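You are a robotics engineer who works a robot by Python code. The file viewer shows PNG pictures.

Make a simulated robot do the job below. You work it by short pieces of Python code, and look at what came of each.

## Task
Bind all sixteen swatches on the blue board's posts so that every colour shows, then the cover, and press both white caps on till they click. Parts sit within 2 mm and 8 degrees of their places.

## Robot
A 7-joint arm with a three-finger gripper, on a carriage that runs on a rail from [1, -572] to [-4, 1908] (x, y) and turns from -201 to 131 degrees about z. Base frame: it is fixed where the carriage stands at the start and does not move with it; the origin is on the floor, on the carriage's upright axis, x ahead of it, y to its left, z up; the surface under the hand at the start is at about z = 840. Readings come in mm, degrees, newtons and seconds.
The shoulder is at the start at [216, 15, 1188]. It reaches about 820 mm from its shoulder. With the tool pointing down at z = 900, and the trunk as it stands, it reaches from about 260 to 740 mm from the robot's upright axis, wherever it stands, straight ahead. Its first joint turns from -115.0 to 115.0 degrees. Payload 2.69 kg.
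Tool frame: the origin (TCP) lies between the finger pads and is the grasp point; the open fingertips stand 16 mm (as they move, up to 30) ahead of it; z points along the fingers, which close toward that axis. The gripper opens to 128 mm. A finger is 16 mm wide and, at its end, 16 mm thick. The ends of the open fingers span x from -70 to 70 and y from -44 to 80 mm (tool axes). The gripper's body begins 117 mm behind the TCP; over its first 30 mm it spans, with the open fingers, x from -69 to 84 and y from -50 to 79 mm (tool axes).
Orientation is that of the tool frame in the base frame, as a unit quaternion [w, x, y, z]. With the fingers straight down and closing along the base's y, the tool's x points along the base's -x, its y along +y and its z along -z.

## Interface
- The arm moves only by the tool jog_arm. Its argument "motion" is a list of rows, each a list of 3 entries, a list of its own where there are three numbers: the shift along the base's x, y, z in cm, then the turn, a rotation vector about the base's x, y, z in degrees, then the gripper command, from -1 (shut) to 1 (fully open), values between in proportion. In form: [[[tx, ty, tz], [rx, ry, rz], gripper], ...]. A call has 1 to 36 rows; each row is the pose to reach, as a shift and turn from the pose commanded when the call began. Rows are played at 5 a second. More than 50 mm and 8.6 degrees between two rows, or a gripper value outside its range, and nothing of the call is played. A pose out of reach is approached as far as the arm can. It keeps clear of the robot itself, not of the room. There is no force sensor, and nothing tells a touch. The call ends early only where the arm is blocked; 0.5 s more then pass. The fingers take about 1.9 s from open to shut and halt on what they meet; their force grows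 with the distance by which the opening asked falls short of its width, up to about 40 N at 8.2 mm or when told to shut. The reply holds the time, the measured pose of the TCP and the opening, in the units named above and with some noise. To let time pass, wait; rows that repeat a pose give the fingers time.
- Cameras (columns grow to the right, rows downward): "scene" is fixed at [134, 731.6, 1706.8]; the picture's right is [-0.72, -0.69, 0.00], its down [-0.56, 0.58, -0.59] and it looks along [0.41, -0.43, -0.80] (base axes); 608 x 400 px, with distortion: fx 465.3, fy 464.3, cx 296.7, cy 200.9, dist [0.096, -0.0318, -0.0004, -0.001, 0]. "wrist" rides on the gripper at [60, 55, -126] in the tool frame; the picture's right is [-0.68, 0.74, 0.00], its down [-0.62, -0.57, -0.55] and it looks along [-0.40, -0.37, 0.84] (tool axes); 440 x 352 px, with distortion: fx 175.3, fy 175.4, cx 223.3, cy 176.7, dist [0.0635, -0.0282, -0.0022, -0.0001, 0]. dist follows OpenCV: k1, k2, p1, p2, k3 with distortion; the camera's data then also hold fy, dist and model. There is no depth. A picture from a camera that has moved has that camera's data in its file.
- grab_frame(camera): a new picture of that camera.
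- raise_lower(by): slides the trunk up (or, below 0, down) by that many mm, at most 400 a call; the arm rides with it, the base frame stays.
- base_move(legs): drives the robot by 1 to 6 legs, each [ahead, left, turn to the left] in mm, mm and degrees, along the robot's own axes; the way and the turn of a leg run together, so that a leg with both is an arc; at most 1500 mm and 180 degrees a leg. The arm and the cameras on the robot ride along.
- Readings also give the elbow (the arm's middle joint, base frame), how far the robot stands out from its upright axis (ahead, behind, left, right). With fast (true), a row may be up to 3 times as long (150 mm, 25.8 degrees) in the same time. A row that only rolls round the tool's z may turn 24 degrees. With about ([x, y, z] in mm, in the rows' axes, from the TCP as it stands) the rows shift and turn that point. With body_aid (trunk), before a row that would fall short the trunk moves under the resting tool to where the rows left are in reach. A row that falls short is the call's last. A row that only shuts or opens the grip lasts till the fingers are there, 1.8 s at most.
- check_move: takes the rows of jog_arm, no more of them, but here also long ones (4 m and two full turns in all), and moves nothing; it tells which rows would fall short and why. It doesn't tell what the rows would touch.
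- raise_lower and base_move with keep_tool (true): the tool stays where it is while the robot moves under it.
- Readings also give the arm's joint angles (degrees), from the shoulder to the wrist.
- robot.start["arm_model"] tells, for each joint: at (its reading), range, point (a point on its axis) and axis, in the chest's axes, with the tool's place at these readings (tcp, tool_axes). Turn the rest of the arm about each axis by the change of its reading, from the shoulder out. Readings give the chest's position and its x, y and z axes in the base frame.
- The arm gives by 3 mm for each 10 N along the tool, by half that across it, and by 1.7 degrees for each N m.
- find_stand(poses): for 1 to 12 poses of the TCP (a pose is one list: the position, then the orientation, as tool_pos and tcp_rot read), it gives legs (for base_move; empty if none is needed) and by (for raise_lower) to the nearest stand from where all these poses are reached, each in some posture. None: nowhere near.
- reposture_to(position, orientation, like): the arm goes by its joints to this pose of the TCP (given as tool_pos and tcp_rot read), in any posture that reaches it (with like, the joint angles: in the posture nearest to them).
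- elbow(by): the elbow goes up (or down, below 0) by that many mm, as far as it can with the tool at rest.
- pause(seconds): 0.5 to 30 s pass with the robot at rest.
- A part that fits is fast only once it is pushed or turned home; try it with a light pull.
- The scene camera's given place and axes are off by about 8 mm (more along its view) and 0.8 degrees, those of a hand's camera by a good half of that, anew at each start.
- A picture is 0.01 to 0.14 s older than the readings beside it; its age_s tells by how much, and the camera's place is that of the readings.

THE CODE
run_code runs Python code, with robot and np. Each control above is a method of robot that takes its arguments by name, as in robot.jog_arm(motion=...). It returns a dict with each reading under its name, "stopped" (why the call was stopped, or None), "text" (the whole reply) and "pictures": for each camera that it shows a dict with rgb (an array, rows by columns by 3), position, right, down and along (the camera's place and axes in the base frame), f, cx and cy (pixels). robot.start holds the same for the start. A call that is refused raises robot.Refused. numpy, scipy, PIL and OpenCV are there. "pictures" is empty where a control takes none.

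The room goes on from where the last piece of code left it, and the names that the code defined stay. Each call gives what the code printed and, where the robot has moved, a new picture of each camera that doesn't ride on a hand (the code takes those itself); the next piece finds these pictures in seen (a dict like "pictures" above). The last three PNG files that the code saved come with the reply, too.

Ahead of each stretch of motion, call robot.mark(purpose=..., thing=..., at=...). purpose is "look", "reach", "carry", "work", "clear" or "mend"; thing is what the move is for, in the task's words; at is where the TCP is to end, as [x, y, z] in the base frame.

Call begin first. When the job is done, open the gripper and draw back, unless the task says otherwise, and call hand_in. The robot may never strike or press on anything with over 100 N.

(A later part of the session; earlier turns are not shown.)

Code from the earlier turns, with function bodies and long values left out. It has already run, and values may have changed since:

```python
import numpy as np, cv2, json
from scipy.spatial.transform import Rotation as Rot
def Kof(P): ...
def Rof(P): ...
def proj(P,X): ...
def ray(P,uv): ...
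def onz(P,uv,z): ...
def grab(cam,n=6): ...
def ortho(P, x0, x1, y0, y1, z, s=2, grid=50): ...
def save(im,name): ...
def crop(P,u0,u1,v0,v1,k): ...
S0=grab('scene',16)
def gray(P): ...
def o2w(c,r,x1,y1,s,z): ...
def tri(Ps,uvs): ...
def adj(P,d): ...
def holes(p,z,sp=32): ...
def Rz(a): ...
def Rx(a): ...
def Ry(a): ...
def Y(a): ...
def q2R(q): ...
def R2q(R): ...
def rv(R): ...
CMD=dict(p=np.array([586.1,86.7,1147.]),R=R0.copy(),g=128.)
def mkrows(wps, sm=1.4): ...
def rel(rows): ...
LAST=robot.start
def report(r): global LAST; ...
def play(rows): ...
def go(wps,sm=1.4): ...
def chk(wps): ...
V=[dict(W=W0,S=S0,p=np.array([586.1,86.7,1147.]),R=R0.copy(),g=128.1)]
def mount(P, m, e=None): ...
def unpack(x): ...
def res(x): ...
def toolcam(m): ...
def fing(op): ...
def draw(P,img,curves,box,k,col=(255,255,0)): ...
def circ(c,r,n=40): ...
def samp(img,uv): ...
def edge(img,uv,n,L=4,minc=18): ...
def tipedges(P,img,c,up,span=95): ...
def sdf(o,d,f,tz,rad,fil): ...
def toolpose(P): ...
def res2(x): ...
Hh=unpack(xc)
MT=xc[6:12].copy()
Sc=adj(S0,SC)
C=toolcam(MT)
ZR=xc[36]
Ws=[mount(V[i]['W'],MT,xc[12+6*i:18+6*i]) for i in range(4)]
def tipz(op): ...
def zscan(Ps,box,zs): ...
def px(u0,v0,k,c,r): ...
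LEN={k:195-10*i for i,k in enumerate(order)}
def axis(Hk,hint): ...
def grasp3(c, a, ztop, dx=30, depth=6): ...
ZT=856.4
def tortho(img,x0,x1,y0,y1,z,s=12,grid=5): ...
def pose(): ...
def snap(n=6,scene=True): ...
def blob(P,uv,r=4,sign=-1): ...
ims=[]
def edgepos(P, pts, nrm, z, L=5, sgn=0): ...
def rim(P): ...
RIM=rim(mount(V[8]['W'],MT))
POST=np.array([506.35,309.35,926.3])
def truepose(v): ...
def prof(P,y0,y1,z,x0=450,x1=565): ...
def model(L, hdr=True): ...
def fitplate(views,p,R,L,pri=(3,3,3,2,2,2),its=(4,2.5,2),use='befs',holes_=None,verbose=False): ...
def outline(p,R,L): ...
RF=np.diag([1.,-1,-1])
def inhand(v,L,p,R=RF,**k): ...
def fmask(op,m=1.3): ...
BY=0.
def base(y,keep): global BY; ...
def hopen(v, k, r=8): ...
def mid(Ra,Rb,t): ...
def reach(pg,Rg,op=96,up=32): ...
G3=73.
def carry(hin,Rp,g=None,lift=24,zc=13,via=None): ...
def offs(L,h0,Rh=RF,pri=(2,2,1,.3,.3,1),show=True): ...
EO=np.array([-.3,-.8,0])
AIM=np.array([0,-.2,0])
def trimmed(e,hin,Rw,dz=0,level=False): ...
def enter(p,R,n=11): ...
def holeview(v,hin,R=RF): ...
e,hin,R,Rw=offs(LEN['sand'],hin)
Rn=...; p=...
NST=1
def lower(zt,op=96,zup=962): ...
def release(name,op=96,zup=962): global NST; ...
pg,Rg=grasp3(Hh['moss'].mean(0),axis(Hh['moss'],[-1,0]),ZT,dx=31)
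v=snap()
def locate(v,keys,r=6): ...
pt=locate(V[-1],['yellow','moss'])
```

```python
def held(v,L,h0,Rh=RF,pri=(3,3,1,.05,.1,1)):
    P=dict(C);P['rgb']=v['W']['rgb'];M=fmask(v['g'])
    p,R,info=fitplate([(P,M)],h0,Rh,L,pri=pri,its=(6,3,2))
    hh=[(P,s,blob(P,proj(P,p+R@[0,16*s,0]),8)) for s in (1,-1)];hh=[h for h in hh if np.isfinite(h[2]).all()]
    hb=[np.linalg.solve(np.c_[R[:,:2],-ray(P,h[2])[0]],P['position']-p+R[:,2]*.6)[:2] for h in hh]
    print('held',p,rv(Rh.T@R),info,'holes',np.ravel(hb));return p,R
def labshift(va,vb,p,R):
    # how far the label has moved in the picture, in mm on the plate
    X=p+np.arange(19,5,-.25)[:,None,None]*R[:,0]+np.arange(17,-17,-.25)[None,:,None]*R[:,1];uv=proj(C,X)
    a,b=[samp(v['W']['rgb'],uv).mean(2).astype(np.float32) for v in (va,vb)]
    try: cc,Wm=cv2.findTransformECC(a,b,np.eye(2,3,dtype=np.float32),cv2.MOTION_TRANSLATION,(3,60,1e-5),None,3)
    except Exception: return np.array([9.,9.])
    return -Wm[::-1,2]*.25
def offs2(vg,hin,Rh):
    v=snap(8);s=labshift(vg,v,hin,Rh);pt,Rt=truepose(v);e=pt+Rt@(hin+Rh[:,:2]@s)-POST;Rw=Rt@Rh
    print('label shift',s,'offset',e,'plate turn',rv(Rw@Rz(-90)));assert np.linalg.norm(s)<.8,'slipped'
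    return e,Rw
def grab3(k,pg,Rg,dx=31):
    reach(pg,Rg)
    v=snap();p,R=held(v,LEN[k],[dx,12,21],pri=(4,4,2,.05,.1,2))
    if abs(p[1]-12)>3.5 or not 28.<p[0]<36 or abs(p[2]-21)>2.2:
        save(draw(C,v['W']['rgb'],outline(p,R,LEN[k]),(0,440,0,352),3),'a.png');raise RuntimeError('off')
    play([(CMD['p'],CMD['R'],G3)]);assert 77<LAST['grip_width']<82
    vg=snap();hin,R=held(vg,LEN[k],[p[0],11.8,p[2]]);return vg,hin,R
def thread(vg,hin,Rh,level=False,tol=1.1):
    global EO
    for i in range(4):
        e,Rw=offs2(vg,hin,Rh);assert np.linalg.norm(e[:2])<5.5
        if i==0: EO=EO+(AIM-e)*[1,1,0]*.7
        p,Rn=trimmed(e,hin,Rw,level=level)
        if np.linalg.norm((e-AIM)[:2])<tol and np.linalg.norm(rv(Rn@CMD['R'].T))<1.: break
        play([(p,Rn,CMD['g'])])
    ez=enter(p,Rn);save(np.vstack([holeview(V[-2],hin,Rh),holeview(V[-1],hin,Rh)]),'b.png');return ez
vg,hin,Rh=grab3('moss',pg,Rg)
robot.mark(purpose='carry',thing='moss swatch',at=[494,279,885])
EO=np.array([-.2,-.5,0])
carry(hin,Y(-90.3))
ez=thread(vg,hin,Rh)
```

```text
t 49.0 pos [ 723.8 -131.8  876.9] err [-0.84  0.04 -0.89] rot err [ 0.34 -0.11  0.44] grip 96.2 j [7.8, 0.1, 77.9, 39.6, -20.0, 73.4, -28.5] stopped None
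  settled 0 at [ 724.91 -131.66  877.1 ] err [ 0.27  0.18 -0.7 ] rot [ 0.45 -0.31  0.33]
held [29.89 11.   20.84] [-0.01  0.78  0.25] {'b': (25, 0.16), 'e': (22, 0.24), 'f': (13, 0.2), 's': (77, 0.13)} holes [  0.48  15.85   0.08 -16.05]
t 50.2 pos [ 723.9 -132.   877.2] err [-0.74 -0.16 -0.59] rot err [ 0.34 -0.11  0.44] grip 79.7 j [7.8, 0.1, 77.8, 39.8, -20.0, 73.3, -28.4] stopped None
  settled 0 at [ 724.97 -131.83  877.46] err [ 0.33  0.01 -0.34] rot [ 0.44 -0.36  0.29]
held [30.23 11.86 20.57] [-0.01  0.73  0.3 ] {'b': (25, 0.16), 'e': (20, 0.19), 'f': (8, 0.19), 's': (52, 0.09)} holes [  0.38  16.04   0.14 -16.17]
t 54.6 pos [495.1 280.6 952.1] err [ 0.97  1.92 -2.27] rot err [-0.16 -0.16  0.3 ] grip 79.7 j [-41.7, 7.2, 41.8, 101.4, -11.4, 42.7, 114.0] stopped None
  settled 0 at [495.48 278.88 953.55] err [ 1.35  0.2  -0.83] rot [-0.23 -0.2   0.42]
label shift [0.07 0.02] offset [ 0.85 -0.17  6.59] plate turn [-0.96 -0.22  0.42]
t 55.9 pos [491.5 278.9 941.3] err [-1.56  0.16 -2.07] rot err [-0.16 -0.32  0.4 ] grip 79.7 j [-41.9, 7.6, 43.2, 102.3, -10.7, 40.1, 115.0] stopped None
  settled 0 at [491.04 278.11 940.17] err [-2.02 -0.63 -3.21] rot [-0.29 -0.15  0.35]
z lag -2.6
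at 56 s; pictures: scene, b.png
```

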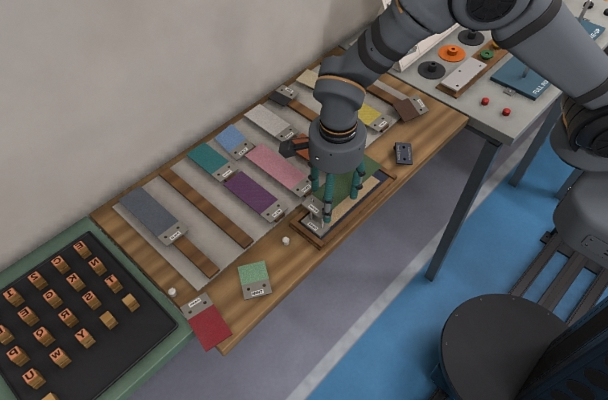

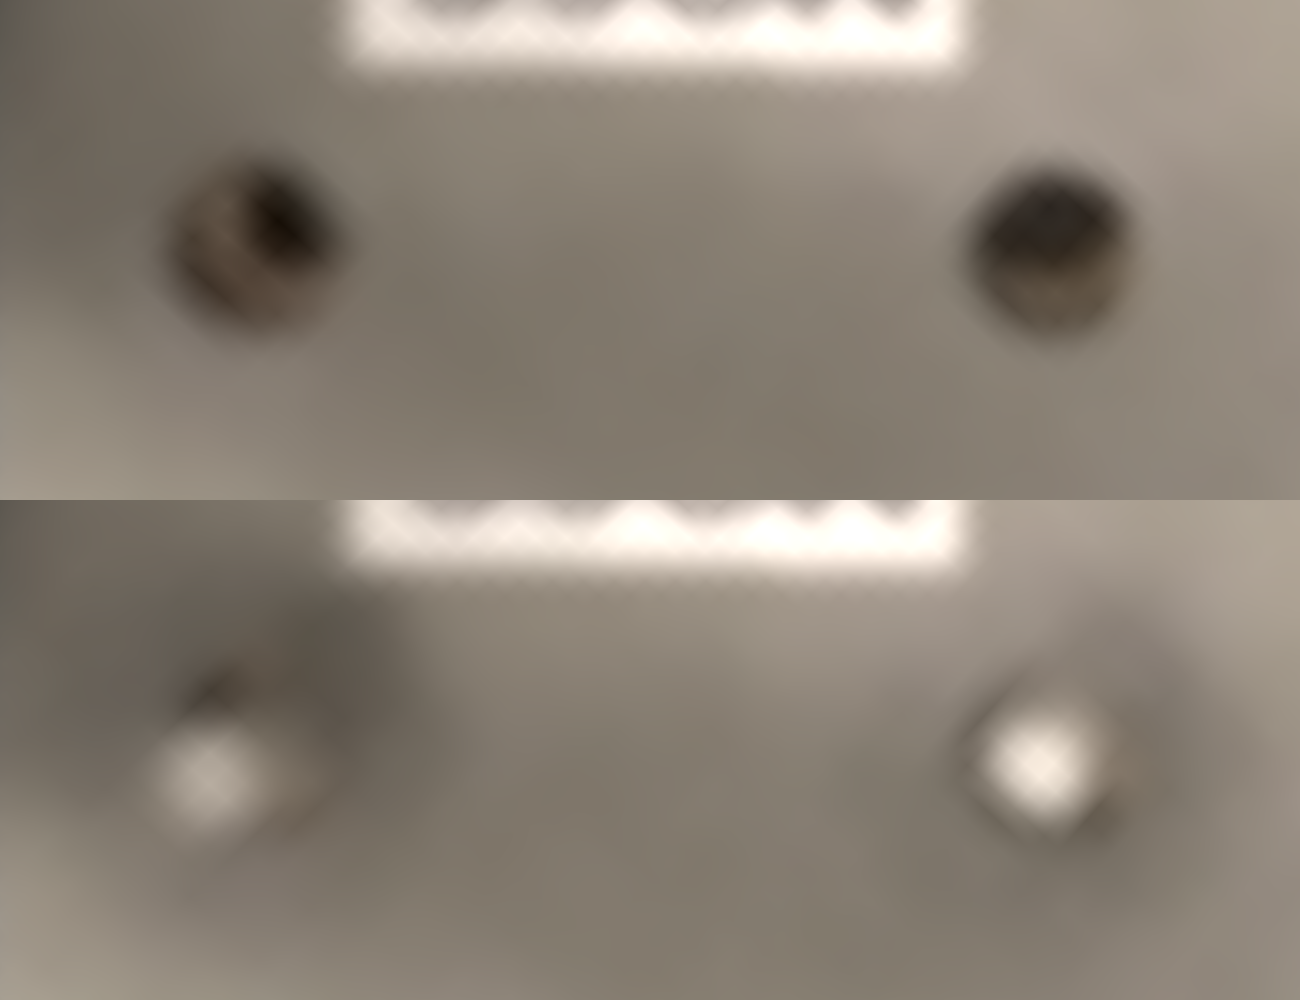

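```python
assert ez<3
lower(885.5);release('moss swatch')
k='rose';pg,Rg=grasp3(Hh[k].mean(0),axis(Hh[k],[-1,0]),ZT,dx=31.5)
robot.mark(purpose='reach',thing='rose swatch',at=pg.round().tolist())
def reach(pg,Rg,op=96,up=32):
    p0=CMD['p'];h=pg+[0,0,up];t=min(.75,115/np.linalg.norm((h-p0)[:2]))
    m=p0+(h-p0)*t;m[2]=max(p0[2]-3,h[2])
    go([(m,mid(CMD['R'],Rg,t),op,40),(h,Rg,op,36),(pg,Rg,op,14)])
def carry(hin,Rp,g=None,lift=24,zc=13,clear=115):
    # the swatch is above the post tips well before its holes come near them
    p0=CMD['p'].copy();tg=POST+[0,0,7.5]-Rp@hin+EO;D=np.linalg.norm((tg-p0)[:2]);t=float(np.clip(1-clear/D,.08,.5))
    m=p0+(tg-p0)*t;m[2]=tg[2]+zc
    go([(p0+[0,0,lift],None,g,14),(m,mid(CMD['R'],Rp,t),g,34),(tg+[0,0,zc],Rp,g,32),(tg,Rp,g,7)])
vg,hin,Rh=grab3(k,pg,Rg)
robot.mark(purpose='carry',thing='rose swatch',at=[494,279,889])
carry(hin,Y(-90.3))
ez=thread(vg,hin,Rh)
```

```text
t 57.3 pos [492.3 278.3 886. ] err [-0.76 -0.44  0.5 ] rot err [-0.08 -0.4   0.4 ] grip 79.7 j [-42.5, 8.3, 51.8, 101.7, -8.4, 30.4, 117.7] stopped None
  settled 0 at [492.74 278.15 884.44] err [-0.32 -0.59 -1.06] rot [-0.21 -0.4   0.49]
z lag -0.3
t 58.2 pos [492.3 278.3 885.7] err [-0.76 -0.44  0.2 ] rot err [-0.08 -0.4   0.4 ] grip 96.3 j [-42.5, 8.3, 51.8, 101.9, -8.4, 30.2, 117.8] stopped None
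t 59.4 pos [491.3 278.1 962.8] err [-1.76 -0.64  0.8 ] rot err [-0.   -0.49  0.4 ] grip 96.3 j [-41.8, 7.4, 39.9, 102.7, -11.6, 43.0, 114.3] stopped None
  settled 0 at [491.25 277.25 960.71] err [-1.8  -1.49 -1.29] rot [-0.15 -0.57  0.34]
t 62.7 pos [629.6 245.4 876.6] err [ 0.23  1.11 -1.19] rot err [ 0.46 -0.11  0.58] grip 96.3 j [-22.4, -5.3, 68.5, 61.9, -15.0, 57.6, 11.9] stopped None
  settled 0 at [630.68 243.54 876.17] err [ 1.31 -0.76 -1.63] rot [ 0.43 -0.16  0.65]
held [30.98 11.86 19.74] [-0.   -0.1  -0.47] {'b': (25, 0.18), 'e': (19, 0.12), 'f': (15, 0.16), 's': (75, 0.16)} holes [  0.34  15.76   0.08 -16.36]
t 64.0 pos [629.7 245.6 877. ] err [ 0.33  1.31 -0.79] rot err [ 0.46 -0.11  0.58] grip 79.4 j [-22.4, -5.4, 68.5, 61.9, -15.0, 57.6, 11.9] stopped None
  settled 0 at [630.82 243.62 876.5 ] err [ 1.46 -0.67 -1.3 ] rot [ 0.43 -0.19  0.63]
held [31.52 11.45 20.32] [-0.01 -0.05  0.11] {'b': (25, 0.2), 'e': (18, 0.12), 'f': (11, 0.15), 's': (48, 0.14)} holes [  0.41  15.88   0.03 -16.55]
t 67.7 pos [494.  277.6 951.8] err [ 0.06  0.23 -2.32] rot err [-0.08  0.08  0.54] grip 79.4 j [-40.5, 5.9, 41.6, 101.9, -11.1, 42.6, 113.8] stopped None
  settled 0 at [492.74 276.28 951.8 ] err [-1.2  -1.09 -2.32] rot [-0.13 -0.03  0.65]
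label shift [ 0.03 -0.01] offset [-1.4  -0.81  5.12] plate turn [-0.07 -0.04  0.46]
t 68.2 pos [492.7 279.1 953.9] err [-2.38  1.03 -0.22] rot err [0.08 0.08 0.6 ] grip 79.4 j [-40.5, 5.9, 41.7, 101.5, -11.2, 42.8, 114.1] stopped None
  settled 0 at [493.02 278.61 953.66] err [-2.06  0.54 -0.46] rot [-0.12  0.04  0.58]
label shift [ 0.03 -0.02] offset [ 0.1  -0.05  6.97] plate turn [-0.06  0.04 -0.07]
t 69.6 pos [493.9 277.1 942.6] err [-1.11 -0.81 -0.52] rot err [0.08 0.08 0.53] grip 79.4 j [-40.6, 6.1, 43.4, 101.8, -10.5, 40.5, 114.6] stopped None
  settled 0 at [494.89 276.81 940.7 ] err [-0.12 -1.09 -2.43] rot [-0.14 -0.06  0.66]
z lag -1.5
at 70 s; pictures: scene, r.png, b.png
```

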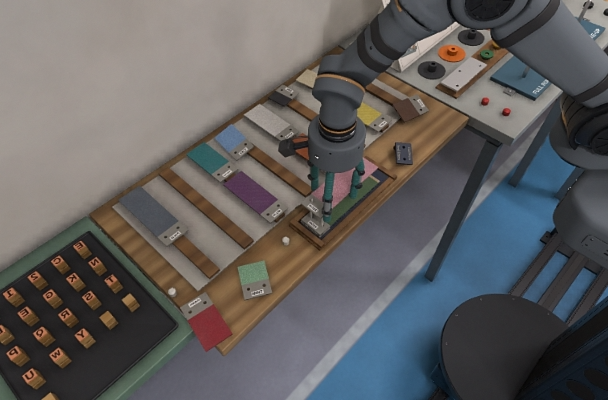

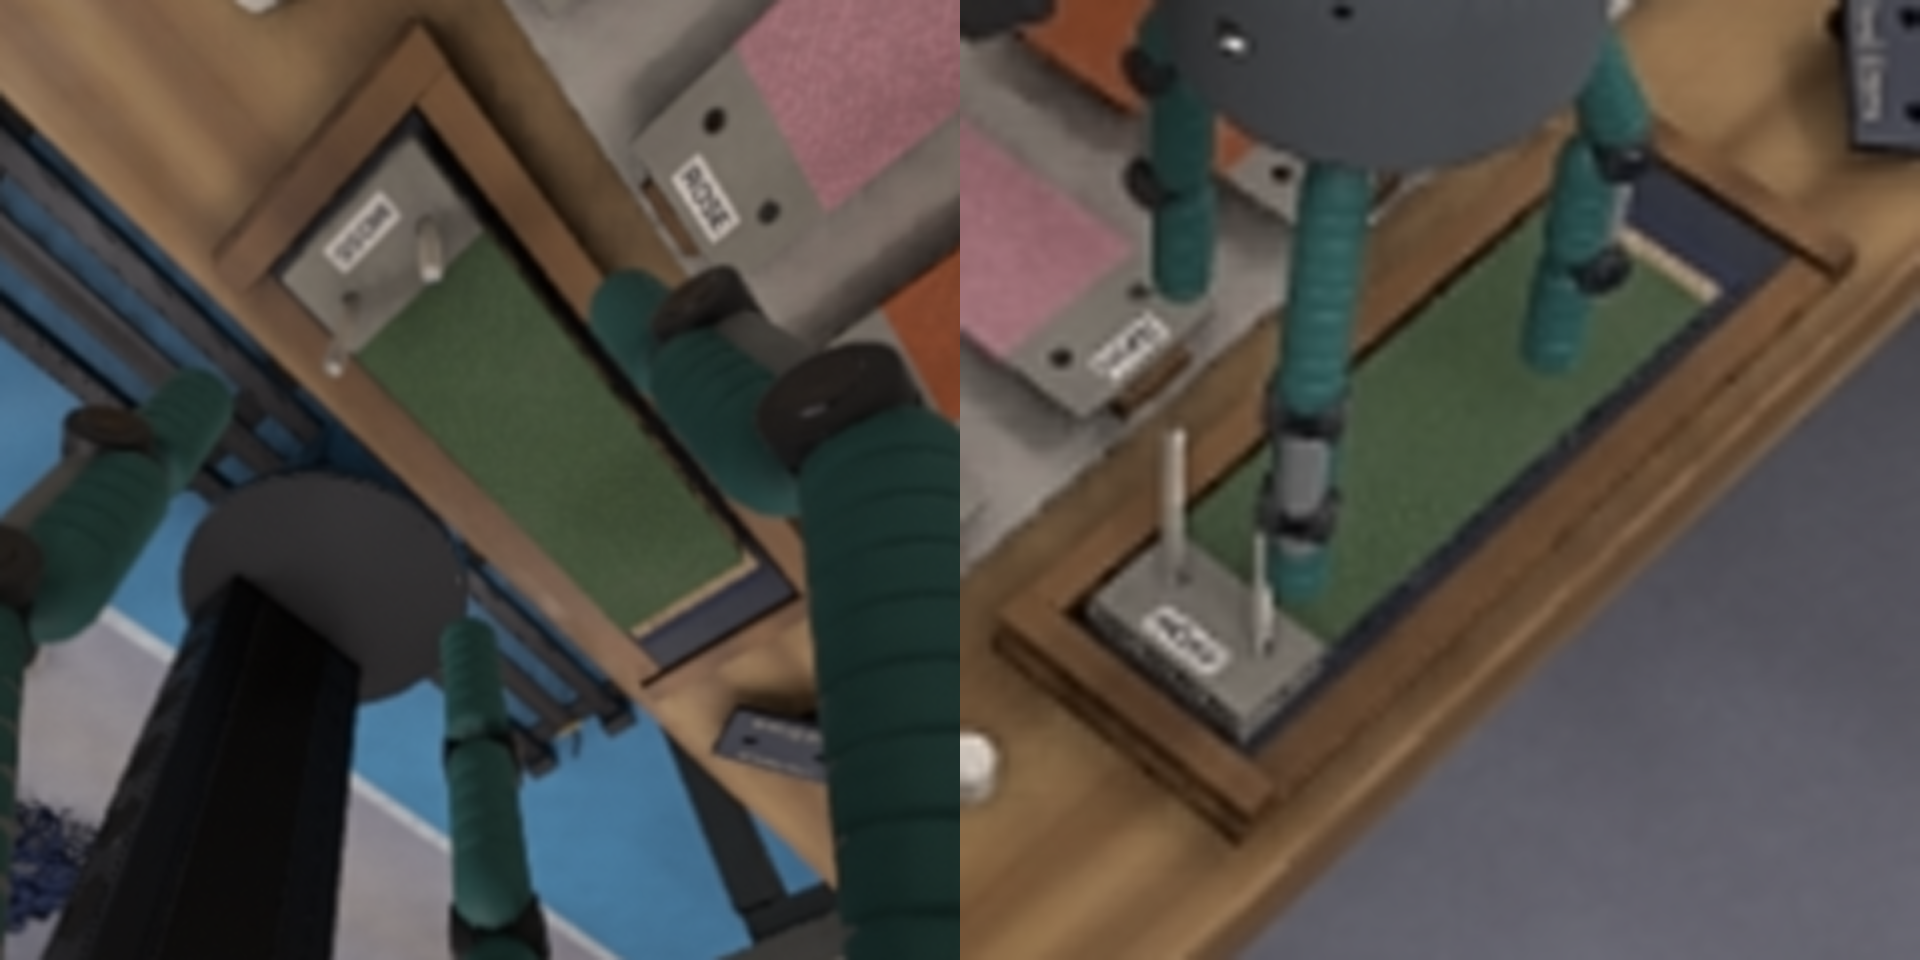

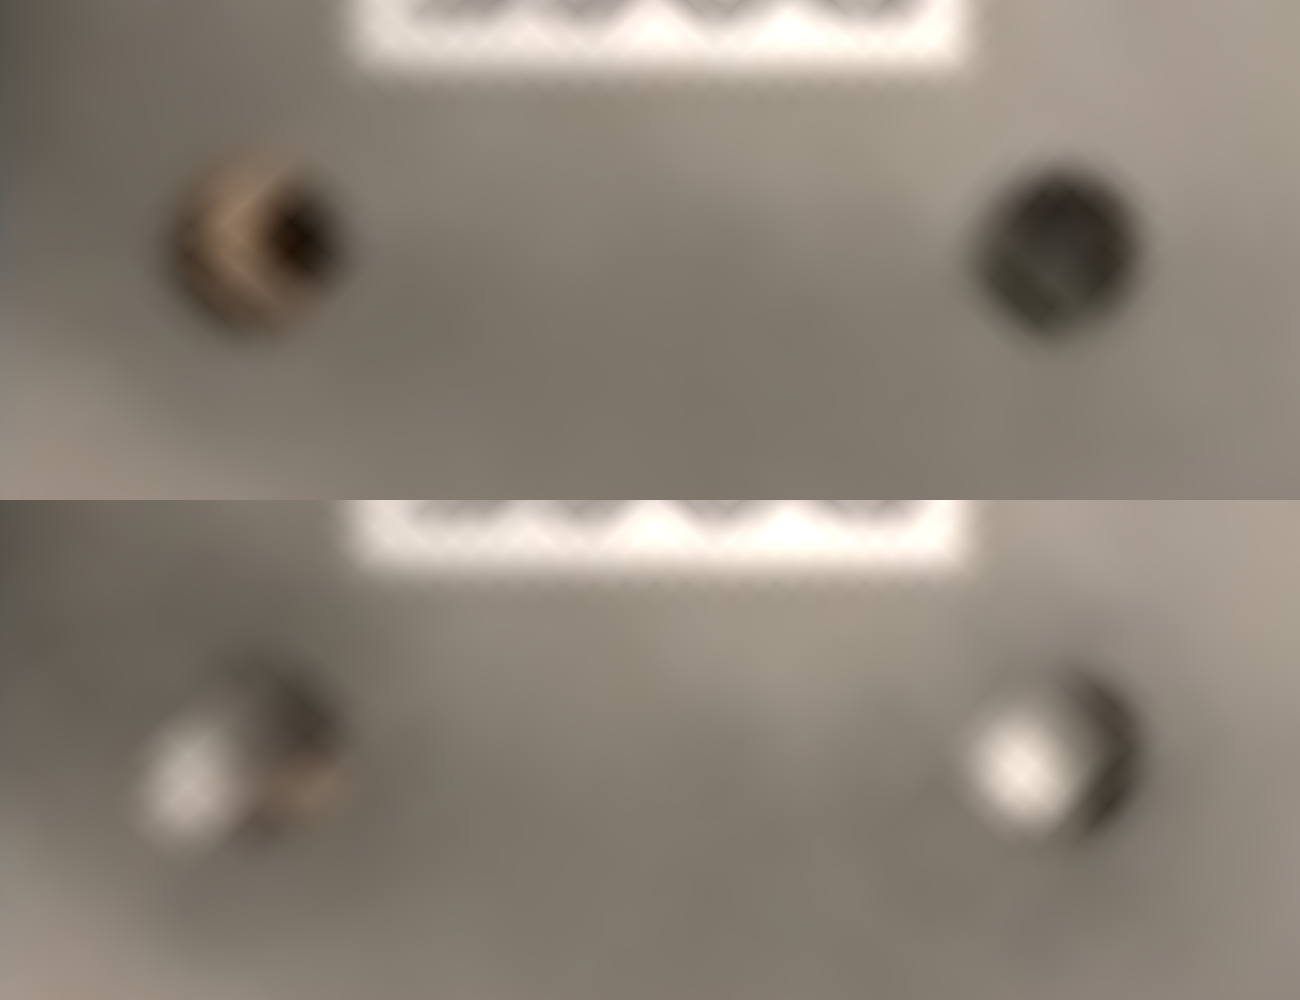

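```python
assert ez<3
lower(889.5);release('rose swatch')
def frame(c,a,z=None):
    c=np.array(c,float)
    if z is not None: c[2]=z
    return c,np.c_[a,np.cross([0,0,1],a),[0,0,1]]
k='slate';c,Rpl=frame(Hh[k].mean(0),axis(Hh[k],[-1,0]),ZT)
Rg=Ry(-3)@Rpl@RF.T;Rh=Rg.T@Rpl
h0=np.array([0,12,tipz(80)-6.5])+Rh[:,0]*30.5;pg=c-Rg@h0;print(pg,h0)
robot.mark(purpose='reach',thing='slate swatch',at=pg.round().tolist())
def base(y,keep):
    global BY
    v0=V[-1] if np.allclose(V[-1]['cmd']['p'],CMD['p']) else snap();m0=(v0['p']+np.array(LAST['tool_pos']))/2
    r=robot.base_move(legs=[[0,y-BY,0]],keep_tool=keep);BY=(r['robot x, y, heading'][1]+r['chest position'][1])/2;print('base',BY);report(r)
    if r['stopped']: print(r['text']);raise RuntimeError('stopped')
    v=snap();m1=(v['p']+np.array(LAST['tool_pos']))/2;CMD['p']=CMD['p']+[0,(m1-m0)[1],0];v['cmd']=dict(CMD);print('shift',m1-m0,CMD['p'])
BY=-44.
base(200,True);base(445,False)
chk([(pg+[0,0,30],Rg),(pg,Rg)])
save(crop(V[-1]['W'],0,440,0,352,3),'w.png')
```

```text
t 70.7 pos [495.1 276.8 888.4] err [ 0.09 -1.11 -1.1 ] rot err [0.08 0.24 0.69] grip 79.4 j [-40.8, 6.7, 51.5, 100.9, -8.0, 32.3, 116.1] stopped None
  settled 0 at [495.47 276.   889.38] err [ 0.46 -1.9  -0.12] rot [-0.14  0.24  0.68]
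z lag -0.6
t 71.7 pos [494.8 277.8 887.8] err [-0.21 -0.11 -1.7 ] rot err [-0.   -0.16  0.69] grip 95.9 j [-41.0, 6.8, 51.4, 101.4, -8.2, 31.3, 116.9] stopped None
t 72.9 pos [492.1 278.  959.6] err [-2.91  0.09 -2.4 ] rot err [ 0.08 -0.24  0.69] grip 95.9 j [-40.6, 6.0, 40.2, 102.5, -11.3, 43.0, 114.0] stopped None
  settled 0 at [493.   275.92 960.33] err [-2.01 -1.99 -1.67] rot [-0.04 -0.32  0.69]
[741.54 526.66 877.26] [30.46 12.   19.3 ]
base 203.45
t 78.8 pos [492.9 282.5 961.9] err [-2.11  4.59 -0.1 ] rot err [-0.08 -0.24  0.77] grip 95.9 j [-20.2, 15.9, 28.4, 129.9, -6.4, 24.9, 88.4] stopped None
  settled 0 at [492.8  281.35 960.41] err [-2.21  3.44 -1.59] rot [-0.06 -0.25  0.83]
shift [0.3  4.97 1.19] [495.01 282.87 962.  ]
base 441.5
t 80.9 pos [492.7 523.  959.9] err [ -2.31 240.13  -2.1 ] rot err [-0.08 -0.24  0.77] grip 95.9 j [-20.1, 15.9, 28.4, 129.9, -6.3, 24.9, 88.4] stopped None
  settled 0 at [493.7  520.46 959.51] err [ -1.31 237.59  -2.49] rot [-0.05 -0.26  0.82]
shift [  0.35 239.81  -1.45] [495.01 522.68 962.  ]
every row is in reach
at 81 s; pictures: scene, r.png, w.png
```

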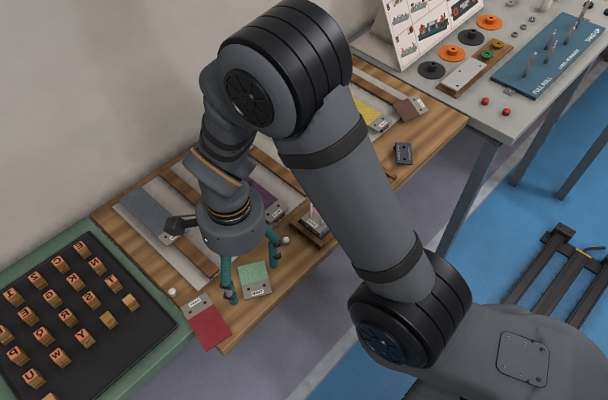

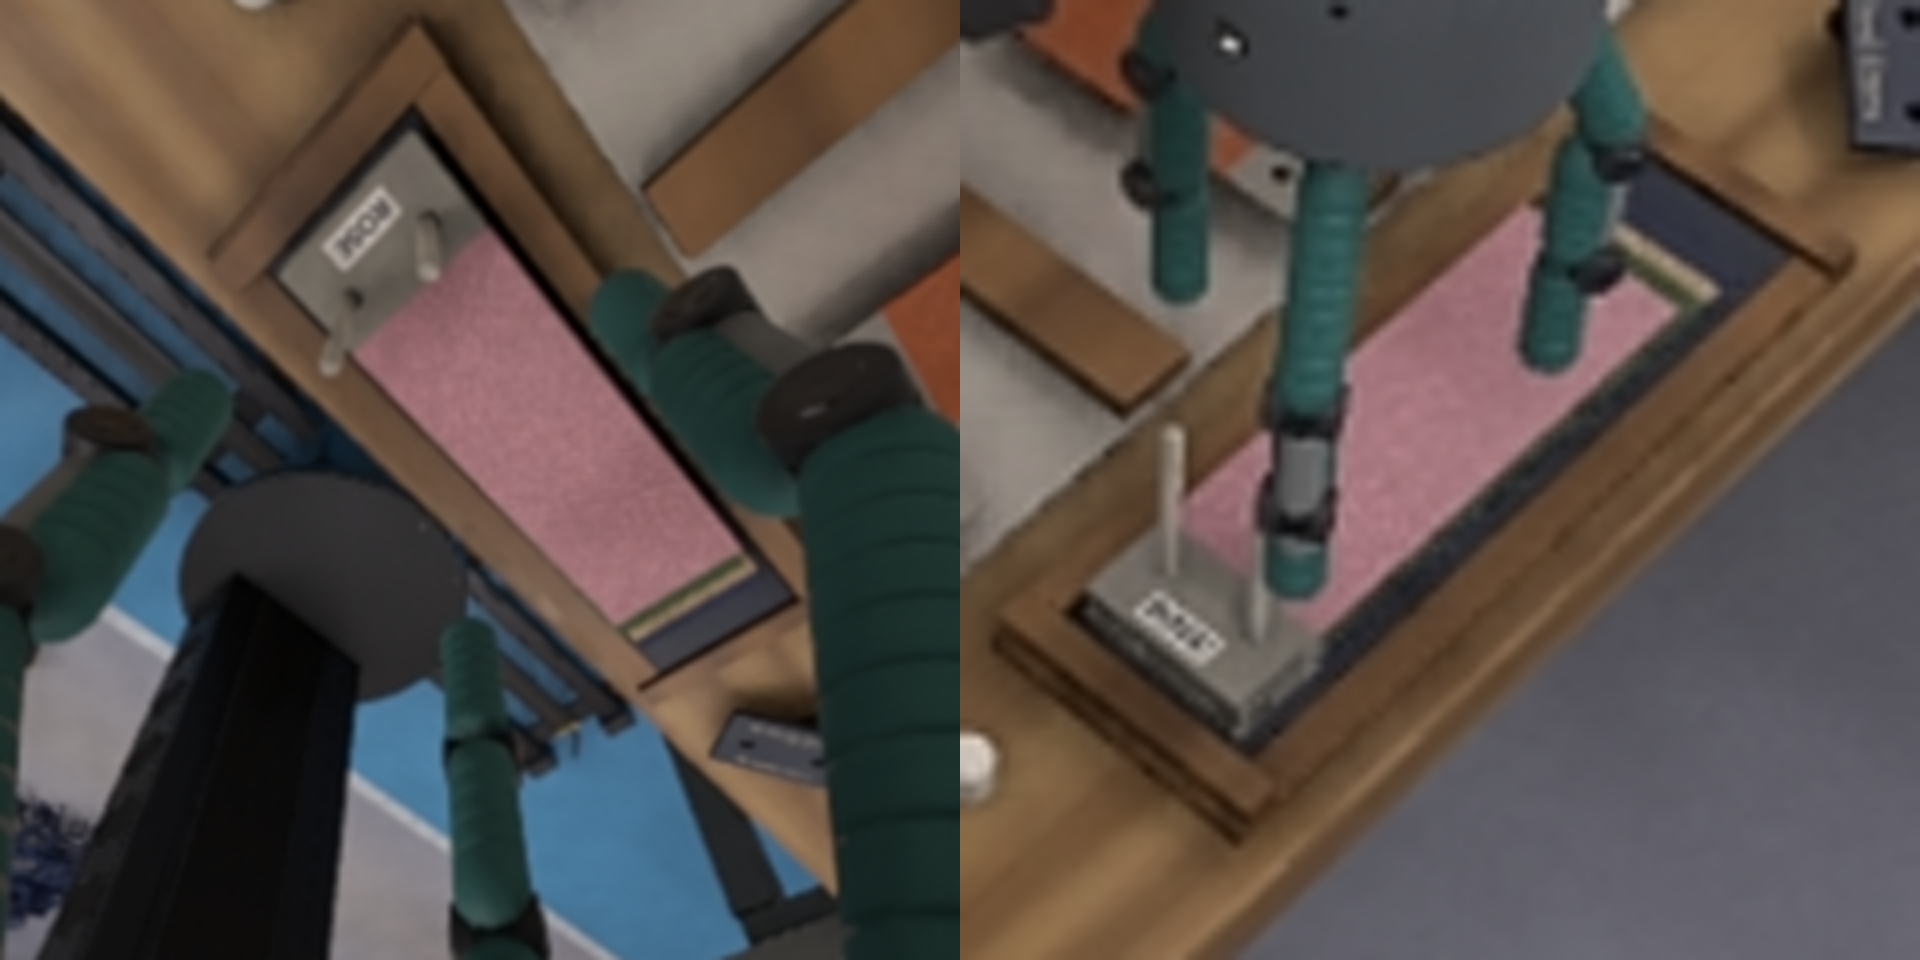

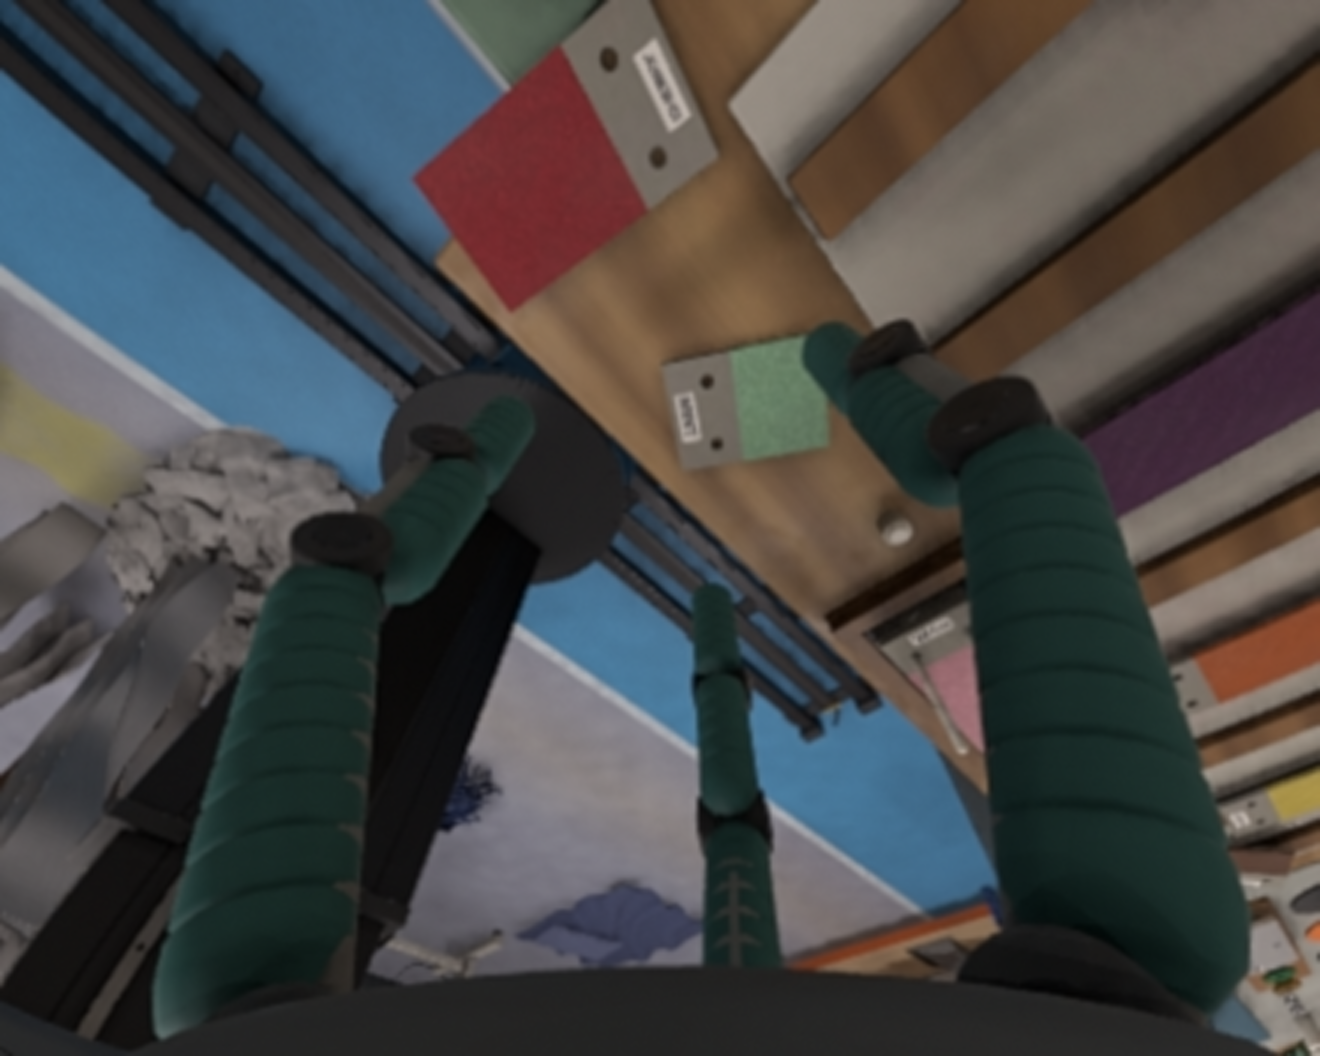

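```python
rel_i=[i for i,v in enumerate(V) if abs(v['cmd']['p'][2]-962)<.1 and abs(v['p'][1]-280)<12 and v['g']>90]
print(rel_i)
def rimcam(v):
    P=mount(v['W'],MT);e=rim(P)-RIM;return adj(P,np.r_[-e,0,0,0,0])
def tipview(v,s=14):
    return np.clip(ortho(rimcam(v),483,529,301,318,926.3,s,0).astype(float)*1.3,0,255).astype(np.uint8).copy()
def marktips(im,T,s=14):
    for t in T: cv2.circle(im,(int((318-t[1])*s*16),int((529-t[0])*s*16)),int(2.8*s*16),(255,255,0),1,cv2.LINE_AA,4)
    return im
T0=np.array([[522.31,309.32],[490.4,309.4]])
save(np.hstack([marktips(tipview(V[i]),T0) for i in [8]+rel_i]),'a.png')
ims=[crop(S0,302,332,192,228,8)]+[crop(V[i]['S'],302,332,192,228,8) for i in rel_i]+[crop(V[-1]['S'],302,332,192,228,8)]
save(np.hstack(ims),'b.png')
for S in [S0]+[V[i]['S'] for i in rel_i]:
    g=gray(S)[203:207,307:317].mean(0);w=np.clip(g-g.max()*.7,0,None);print((w*np.arange(307,317)).sum()/w.sum(),end=' ')
```

```text
Traceback (most recent call last):
  File "code36", line 2, in <module>
    rel_i=[i for i,v in enumerate(V) if abs(v['cmd']['p'][2]-962)<.1 and abs(v['p'][1]-280)<12 and v['g']>90]
                                            ~^^^^^^^
KeyError: 'cmd'
at 81 s; pictures: none, as the robot has not moved
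```

```python
rel_i=[i for i,v in enumerate(V) if i>9 and abs(v['cmd']['p'][2]-962)<.1 and abs(v['p'][1]-280)<12 and v['g']>90]
print(rel_i)
def rimcam(v):
    P=mount(v['W'],MT);e=rim(P)-RIM;return adj(P,np.r_[-e,0,0,0,0])
def tipview(v,s=14):
    return np.clip(ortho(rimcam(v),483,529,301,318,926.3,s,0).astype(float)*1.3,0,255).astype(np.uint8).copy()
def marktips(im,T,s=14):
    for t in T: cv2.circle(im,(int((318-t[1])*s*16),int((529-t[0])*s*16)),int(2.8*s*16),(255,255,0),1,cv2.LINE_AA,4)
    return im
T0=np.array([[522.31,309.32],[490.4,309.4]])
save(np.hstack([marktips(tipview(V[i]),T0) for i in [8]+rel_i]),'a.png')
ims=[crop(S0,302,332,192,228,8)]+[crop(V[i]['S'],302,332,192,228,8) for i in rel_i]+[crop(V[-1]['S'],302,332,192,228,8)]
save(np.hstack(ims),'b.png')
for S in [S0]+[V[i]['S'] for i in rel_i]:
    g=gray(S)[203:207,307:317].mean(0);w=np.clip(g-g.max()*.7,0,None);print((w*np.arange(307,317)).sum()/w.sum(),end=' ')
```

```text
[16, 17, 24, 31, 38, 39]
311.44264372941575 311.6317406409538 311.8738968649792 311.6531032160106 311.62662855034426 311.91011406610846 312.5330741569789
at 81 s; pictures: a.png, b.png
```

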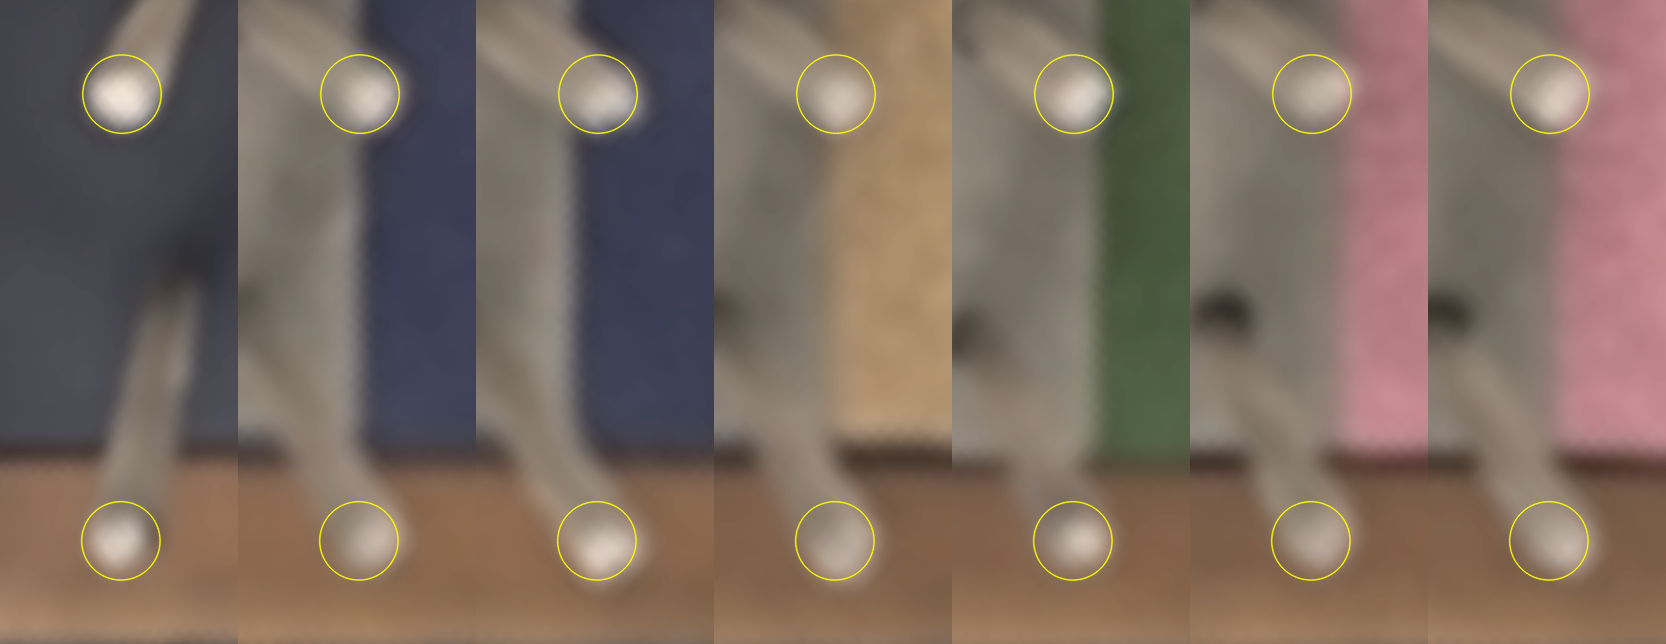

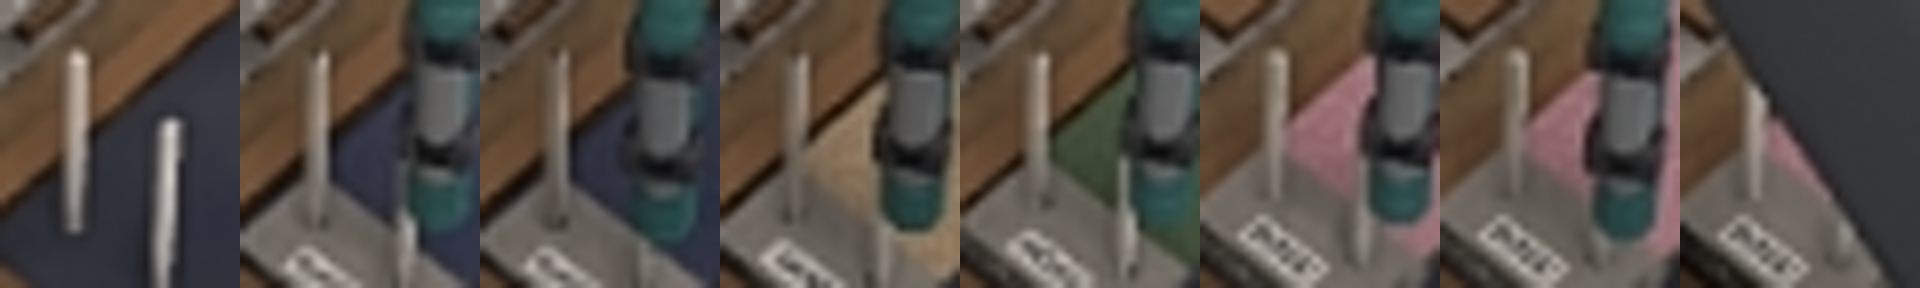

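```python
iRM=len(V)-1
def grabg(k,pg,Rg,h0,Rh0):
    reach(pg,Rg)
    v=snap();p,R=held(v,LEN[k],h0,Rh0,pri=(4,4,2,.05,.15,2))
    if abs(p[1]-12)>3.5 or not 27.5<p[0]<36 or abs(p[2]-h0[2])>2.2:
        save(draw(C,v['W']['rgb'],outline(p,R,LEN[k]),(0,440,0,352),3),'a.png');raise RuntimeError('off')
    play([(CMD['p'],CMD['R'],G3)]);assert 77<LAST['grip_width']<82
    vg=snap();hin,R=held(vg,LEN[k],[p[0],11.8,p[2]],Rh0,pri=(3,.3,1,.05,.15,.3));return vg,hin,R
HOV=8.3
def carry(hin,Rp,g=None,lift=24,zc=12,clear=115):
    p0=CMD['p'].copy();tg=POST+[0,0,HOV]-Rp@hin+EO;D=np.linalg.norm((tg-p0)[:2]);t=float(np.clip(1-clear/D,.08,.5))
    m=p0+(tg-p0)*t;m[2]=tg[2]+zc
    go([(p0+[0,0,lift],None,g,14),(m,mid(CMD['R'],Rp,t),g,34),(tg+[0,0,zc],Rp,g,32),(tg,Rp,g,7)])
def enter(p,R,n=11.5):
    g=CMD['g'];play([(p+[0,0,-z],R,g) for z in (.7,2.5,5.5,8.5,n)])
    v=snap();ez=(v['p'][2]+LAST['tool_pos'][2])/2-CMD['p'][2];print('z lag',round(ez,1));return ez
YAWB=-.6
vg,hin,Rh=grabg('slate',pg,Rz(YAWB)@Rg,h0,Rh)
robot.mark(purpose='carry',thing='slate swatch',at=[494,279,893])
EO=np.array([.5,.5,0])
carry(hin,Rz(90+YAWB)@Rh.T)
ez=thread(vg,hin,Rh)
```

```text
t 84.3 pos [737.5 525.8 876.4] err [-4.04 -0.86 -0.86] rot err [0.   0.14 0.5 ] grip 95.9 j [-4.5, -2.8, 79.2, 37.2, -20.2, 71.4, -11.5] stopped None
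  settled 0 at [740.54 525.22 875.97] err [-1.   -1.44 -1.29] rot [ 0.01 -0.06  0.62]
held [27.57 12.52 16.58] [-0.01 -0.72  0.55] {'b': (25, 0.09), 'e': (24, 0.11), 'f': (16, 0.06), 's': (63, 0.26)} holes [  0.58  15.23   0.24 -16.66]
Traceback (most recent call last):
  File "code38", line 19, in <module>
    vg,hin,Rh=grabg('slate',pg,Rz(YAWB)@Rg,h0,Rh)
              ~~~~~^^^^^^^^^^^^^^^^^^^^^^^^^^^^^^
  File "code38", line 7, in grabg
    save(draw(C,v['W']['rgb'],outline(p,R,LEN[k]),(0,440,0,352),3),'a.png');raise RuntimeError('off')
                                                                            ^^^^^^^^^^^^^^^^^^^^^^^^^
RuntimeError: off
at 84 s; pictures: scene, a.png
```

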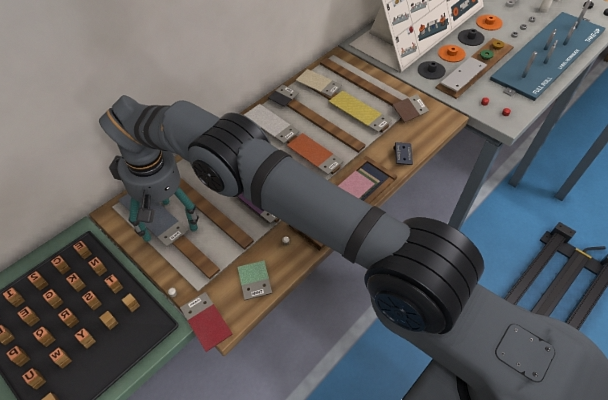

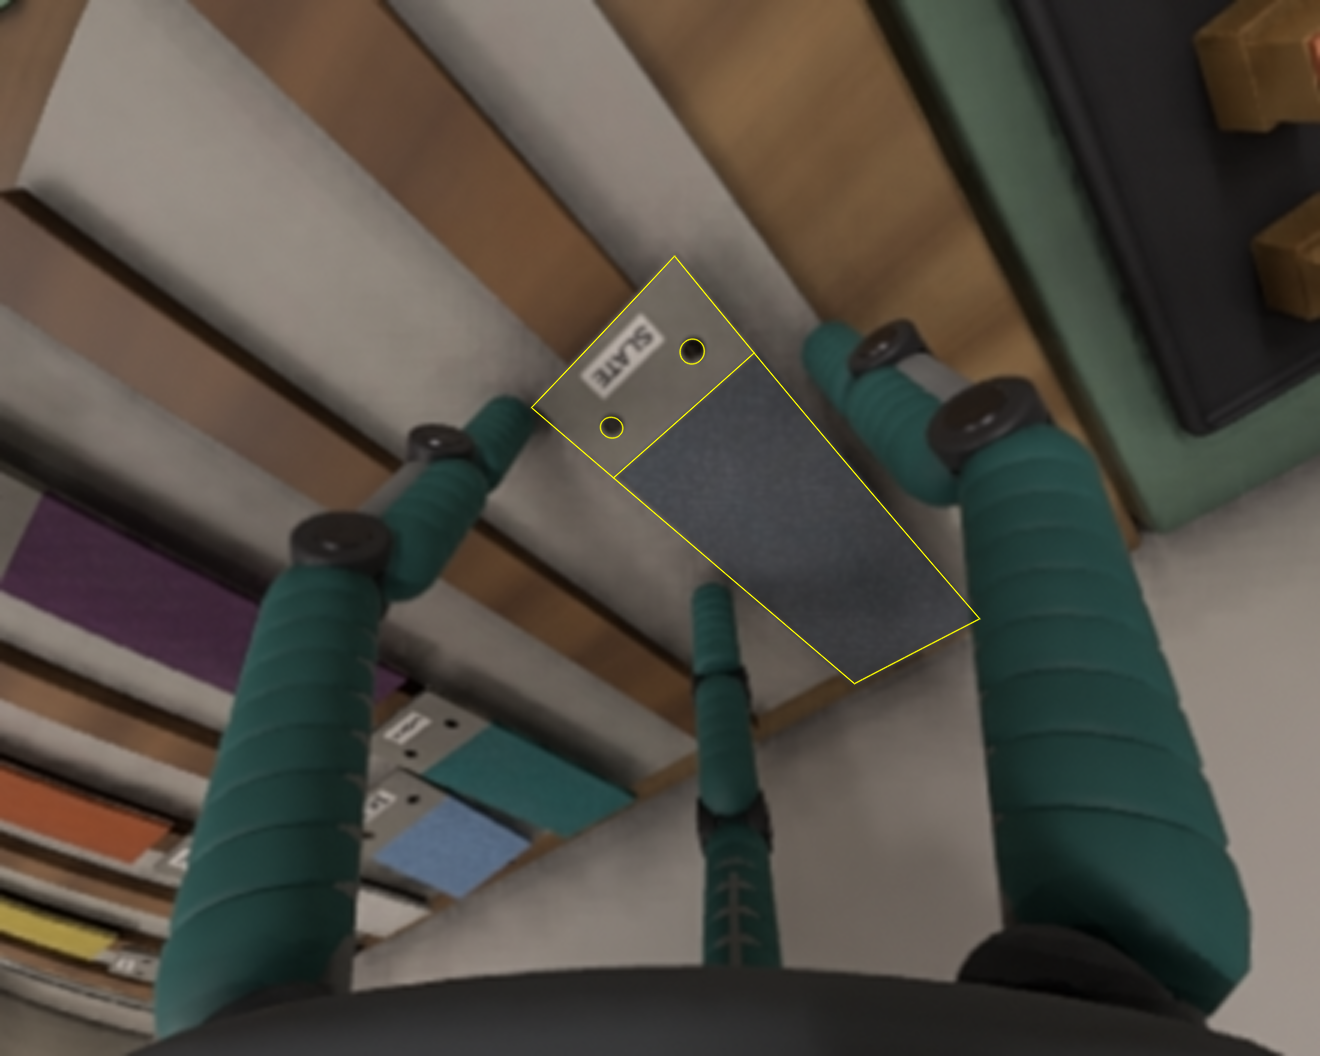

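```python
Rh0=Rh.copy()
play([(CMD['p'],CMD['R'],G3)]);assert 77<LAST['grip_width']<82
vg=snap();hin,Rh=held(vg,LEN['slate'],[27.8,11.8,17.8],Rh0,pri=(3,.3,.5,.05,.1,.3))
robot.mark(purpose='carry',thing='slate swatch',at=[494,282,893])
EO=np.array([.5,.5,0])
carry(hin,Rz(90+YAWB)@Rh.T)
ez=thread(vg,hin,Rh)
```

```text
t 85.5 pos [737.6 525.9 876.7] err [-3.94 -0.76 -0.56] rot err [-0.02  0.02  1.07] grip 79.6 j [-4.4, -2.9, 79.0, 37.5, -20.1, 71.2, -12.0] stopped None
  settled 0 at [740.98 524.93 875.75] err [-0.56 -1.73 -1.52] rot [ 0.09 -0.1   1.1 ]
held [27.25 11.4  18.02] [-0.01 -0.43  0.01] {'b': (25, 0.18), 'e': (21, 0.26), 'f': (11, 0.12), 's': (50, 0.22)} holes [  0.53  15.68   0.19 -16.44]
t 89.2 pos [491.5 282.9 952.1] err [-3.68 -0.95 -2.12] rot err [0.03 0.   0.77] grip 79.6 j [1.8, 25.5, 32.4, 123.9, -14.5, 25.8, 63.8] stopped None
  settled 0 at [492.84 282.31 952.07] err [-2.33 -1.54 -2.15] rot [-0.03 -0.11  0.79]
label shift [0.06 0.04] offset [-1.71 -0.61  6.16] plate turn [-0.03 -0.11  0.19]
t 89.5 pos [493.4 282.9 954.2] err [-3.4  -1.4  -0.02] rot err [0.03 0.   0.96] grip 79.6 j [1.8, 25.3, 32.6, 123.6, -14.5, 26.1, 63.8] stopped None
  settled 0 at [494.37 281.6  951.91] err [-2.43 -2.7  -2.31] rot [-0.07 -0.    1.02]
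label shift [0.07 0.03] offset [-0.16 -0.56  5.96] plate turn [-0.07 -0.    0.23]
t 90.9 pos [494.1 283.6 939.9] err [-2.75 -1.11 -2.82] rot err [0.11 0.07 0.78] grip 79.6 j [1.3, 26.0, 34.9, 123.5, -14.7, 23.5, 65.7] stopped None
  settled 0 at [495.32 283.15 939.6 ] err [-1.54 -1.55 -3.11] rot [ 0.05 -0.07  0.83]
z lag -3.0
at 91 s; pictures: scene, b.png
```

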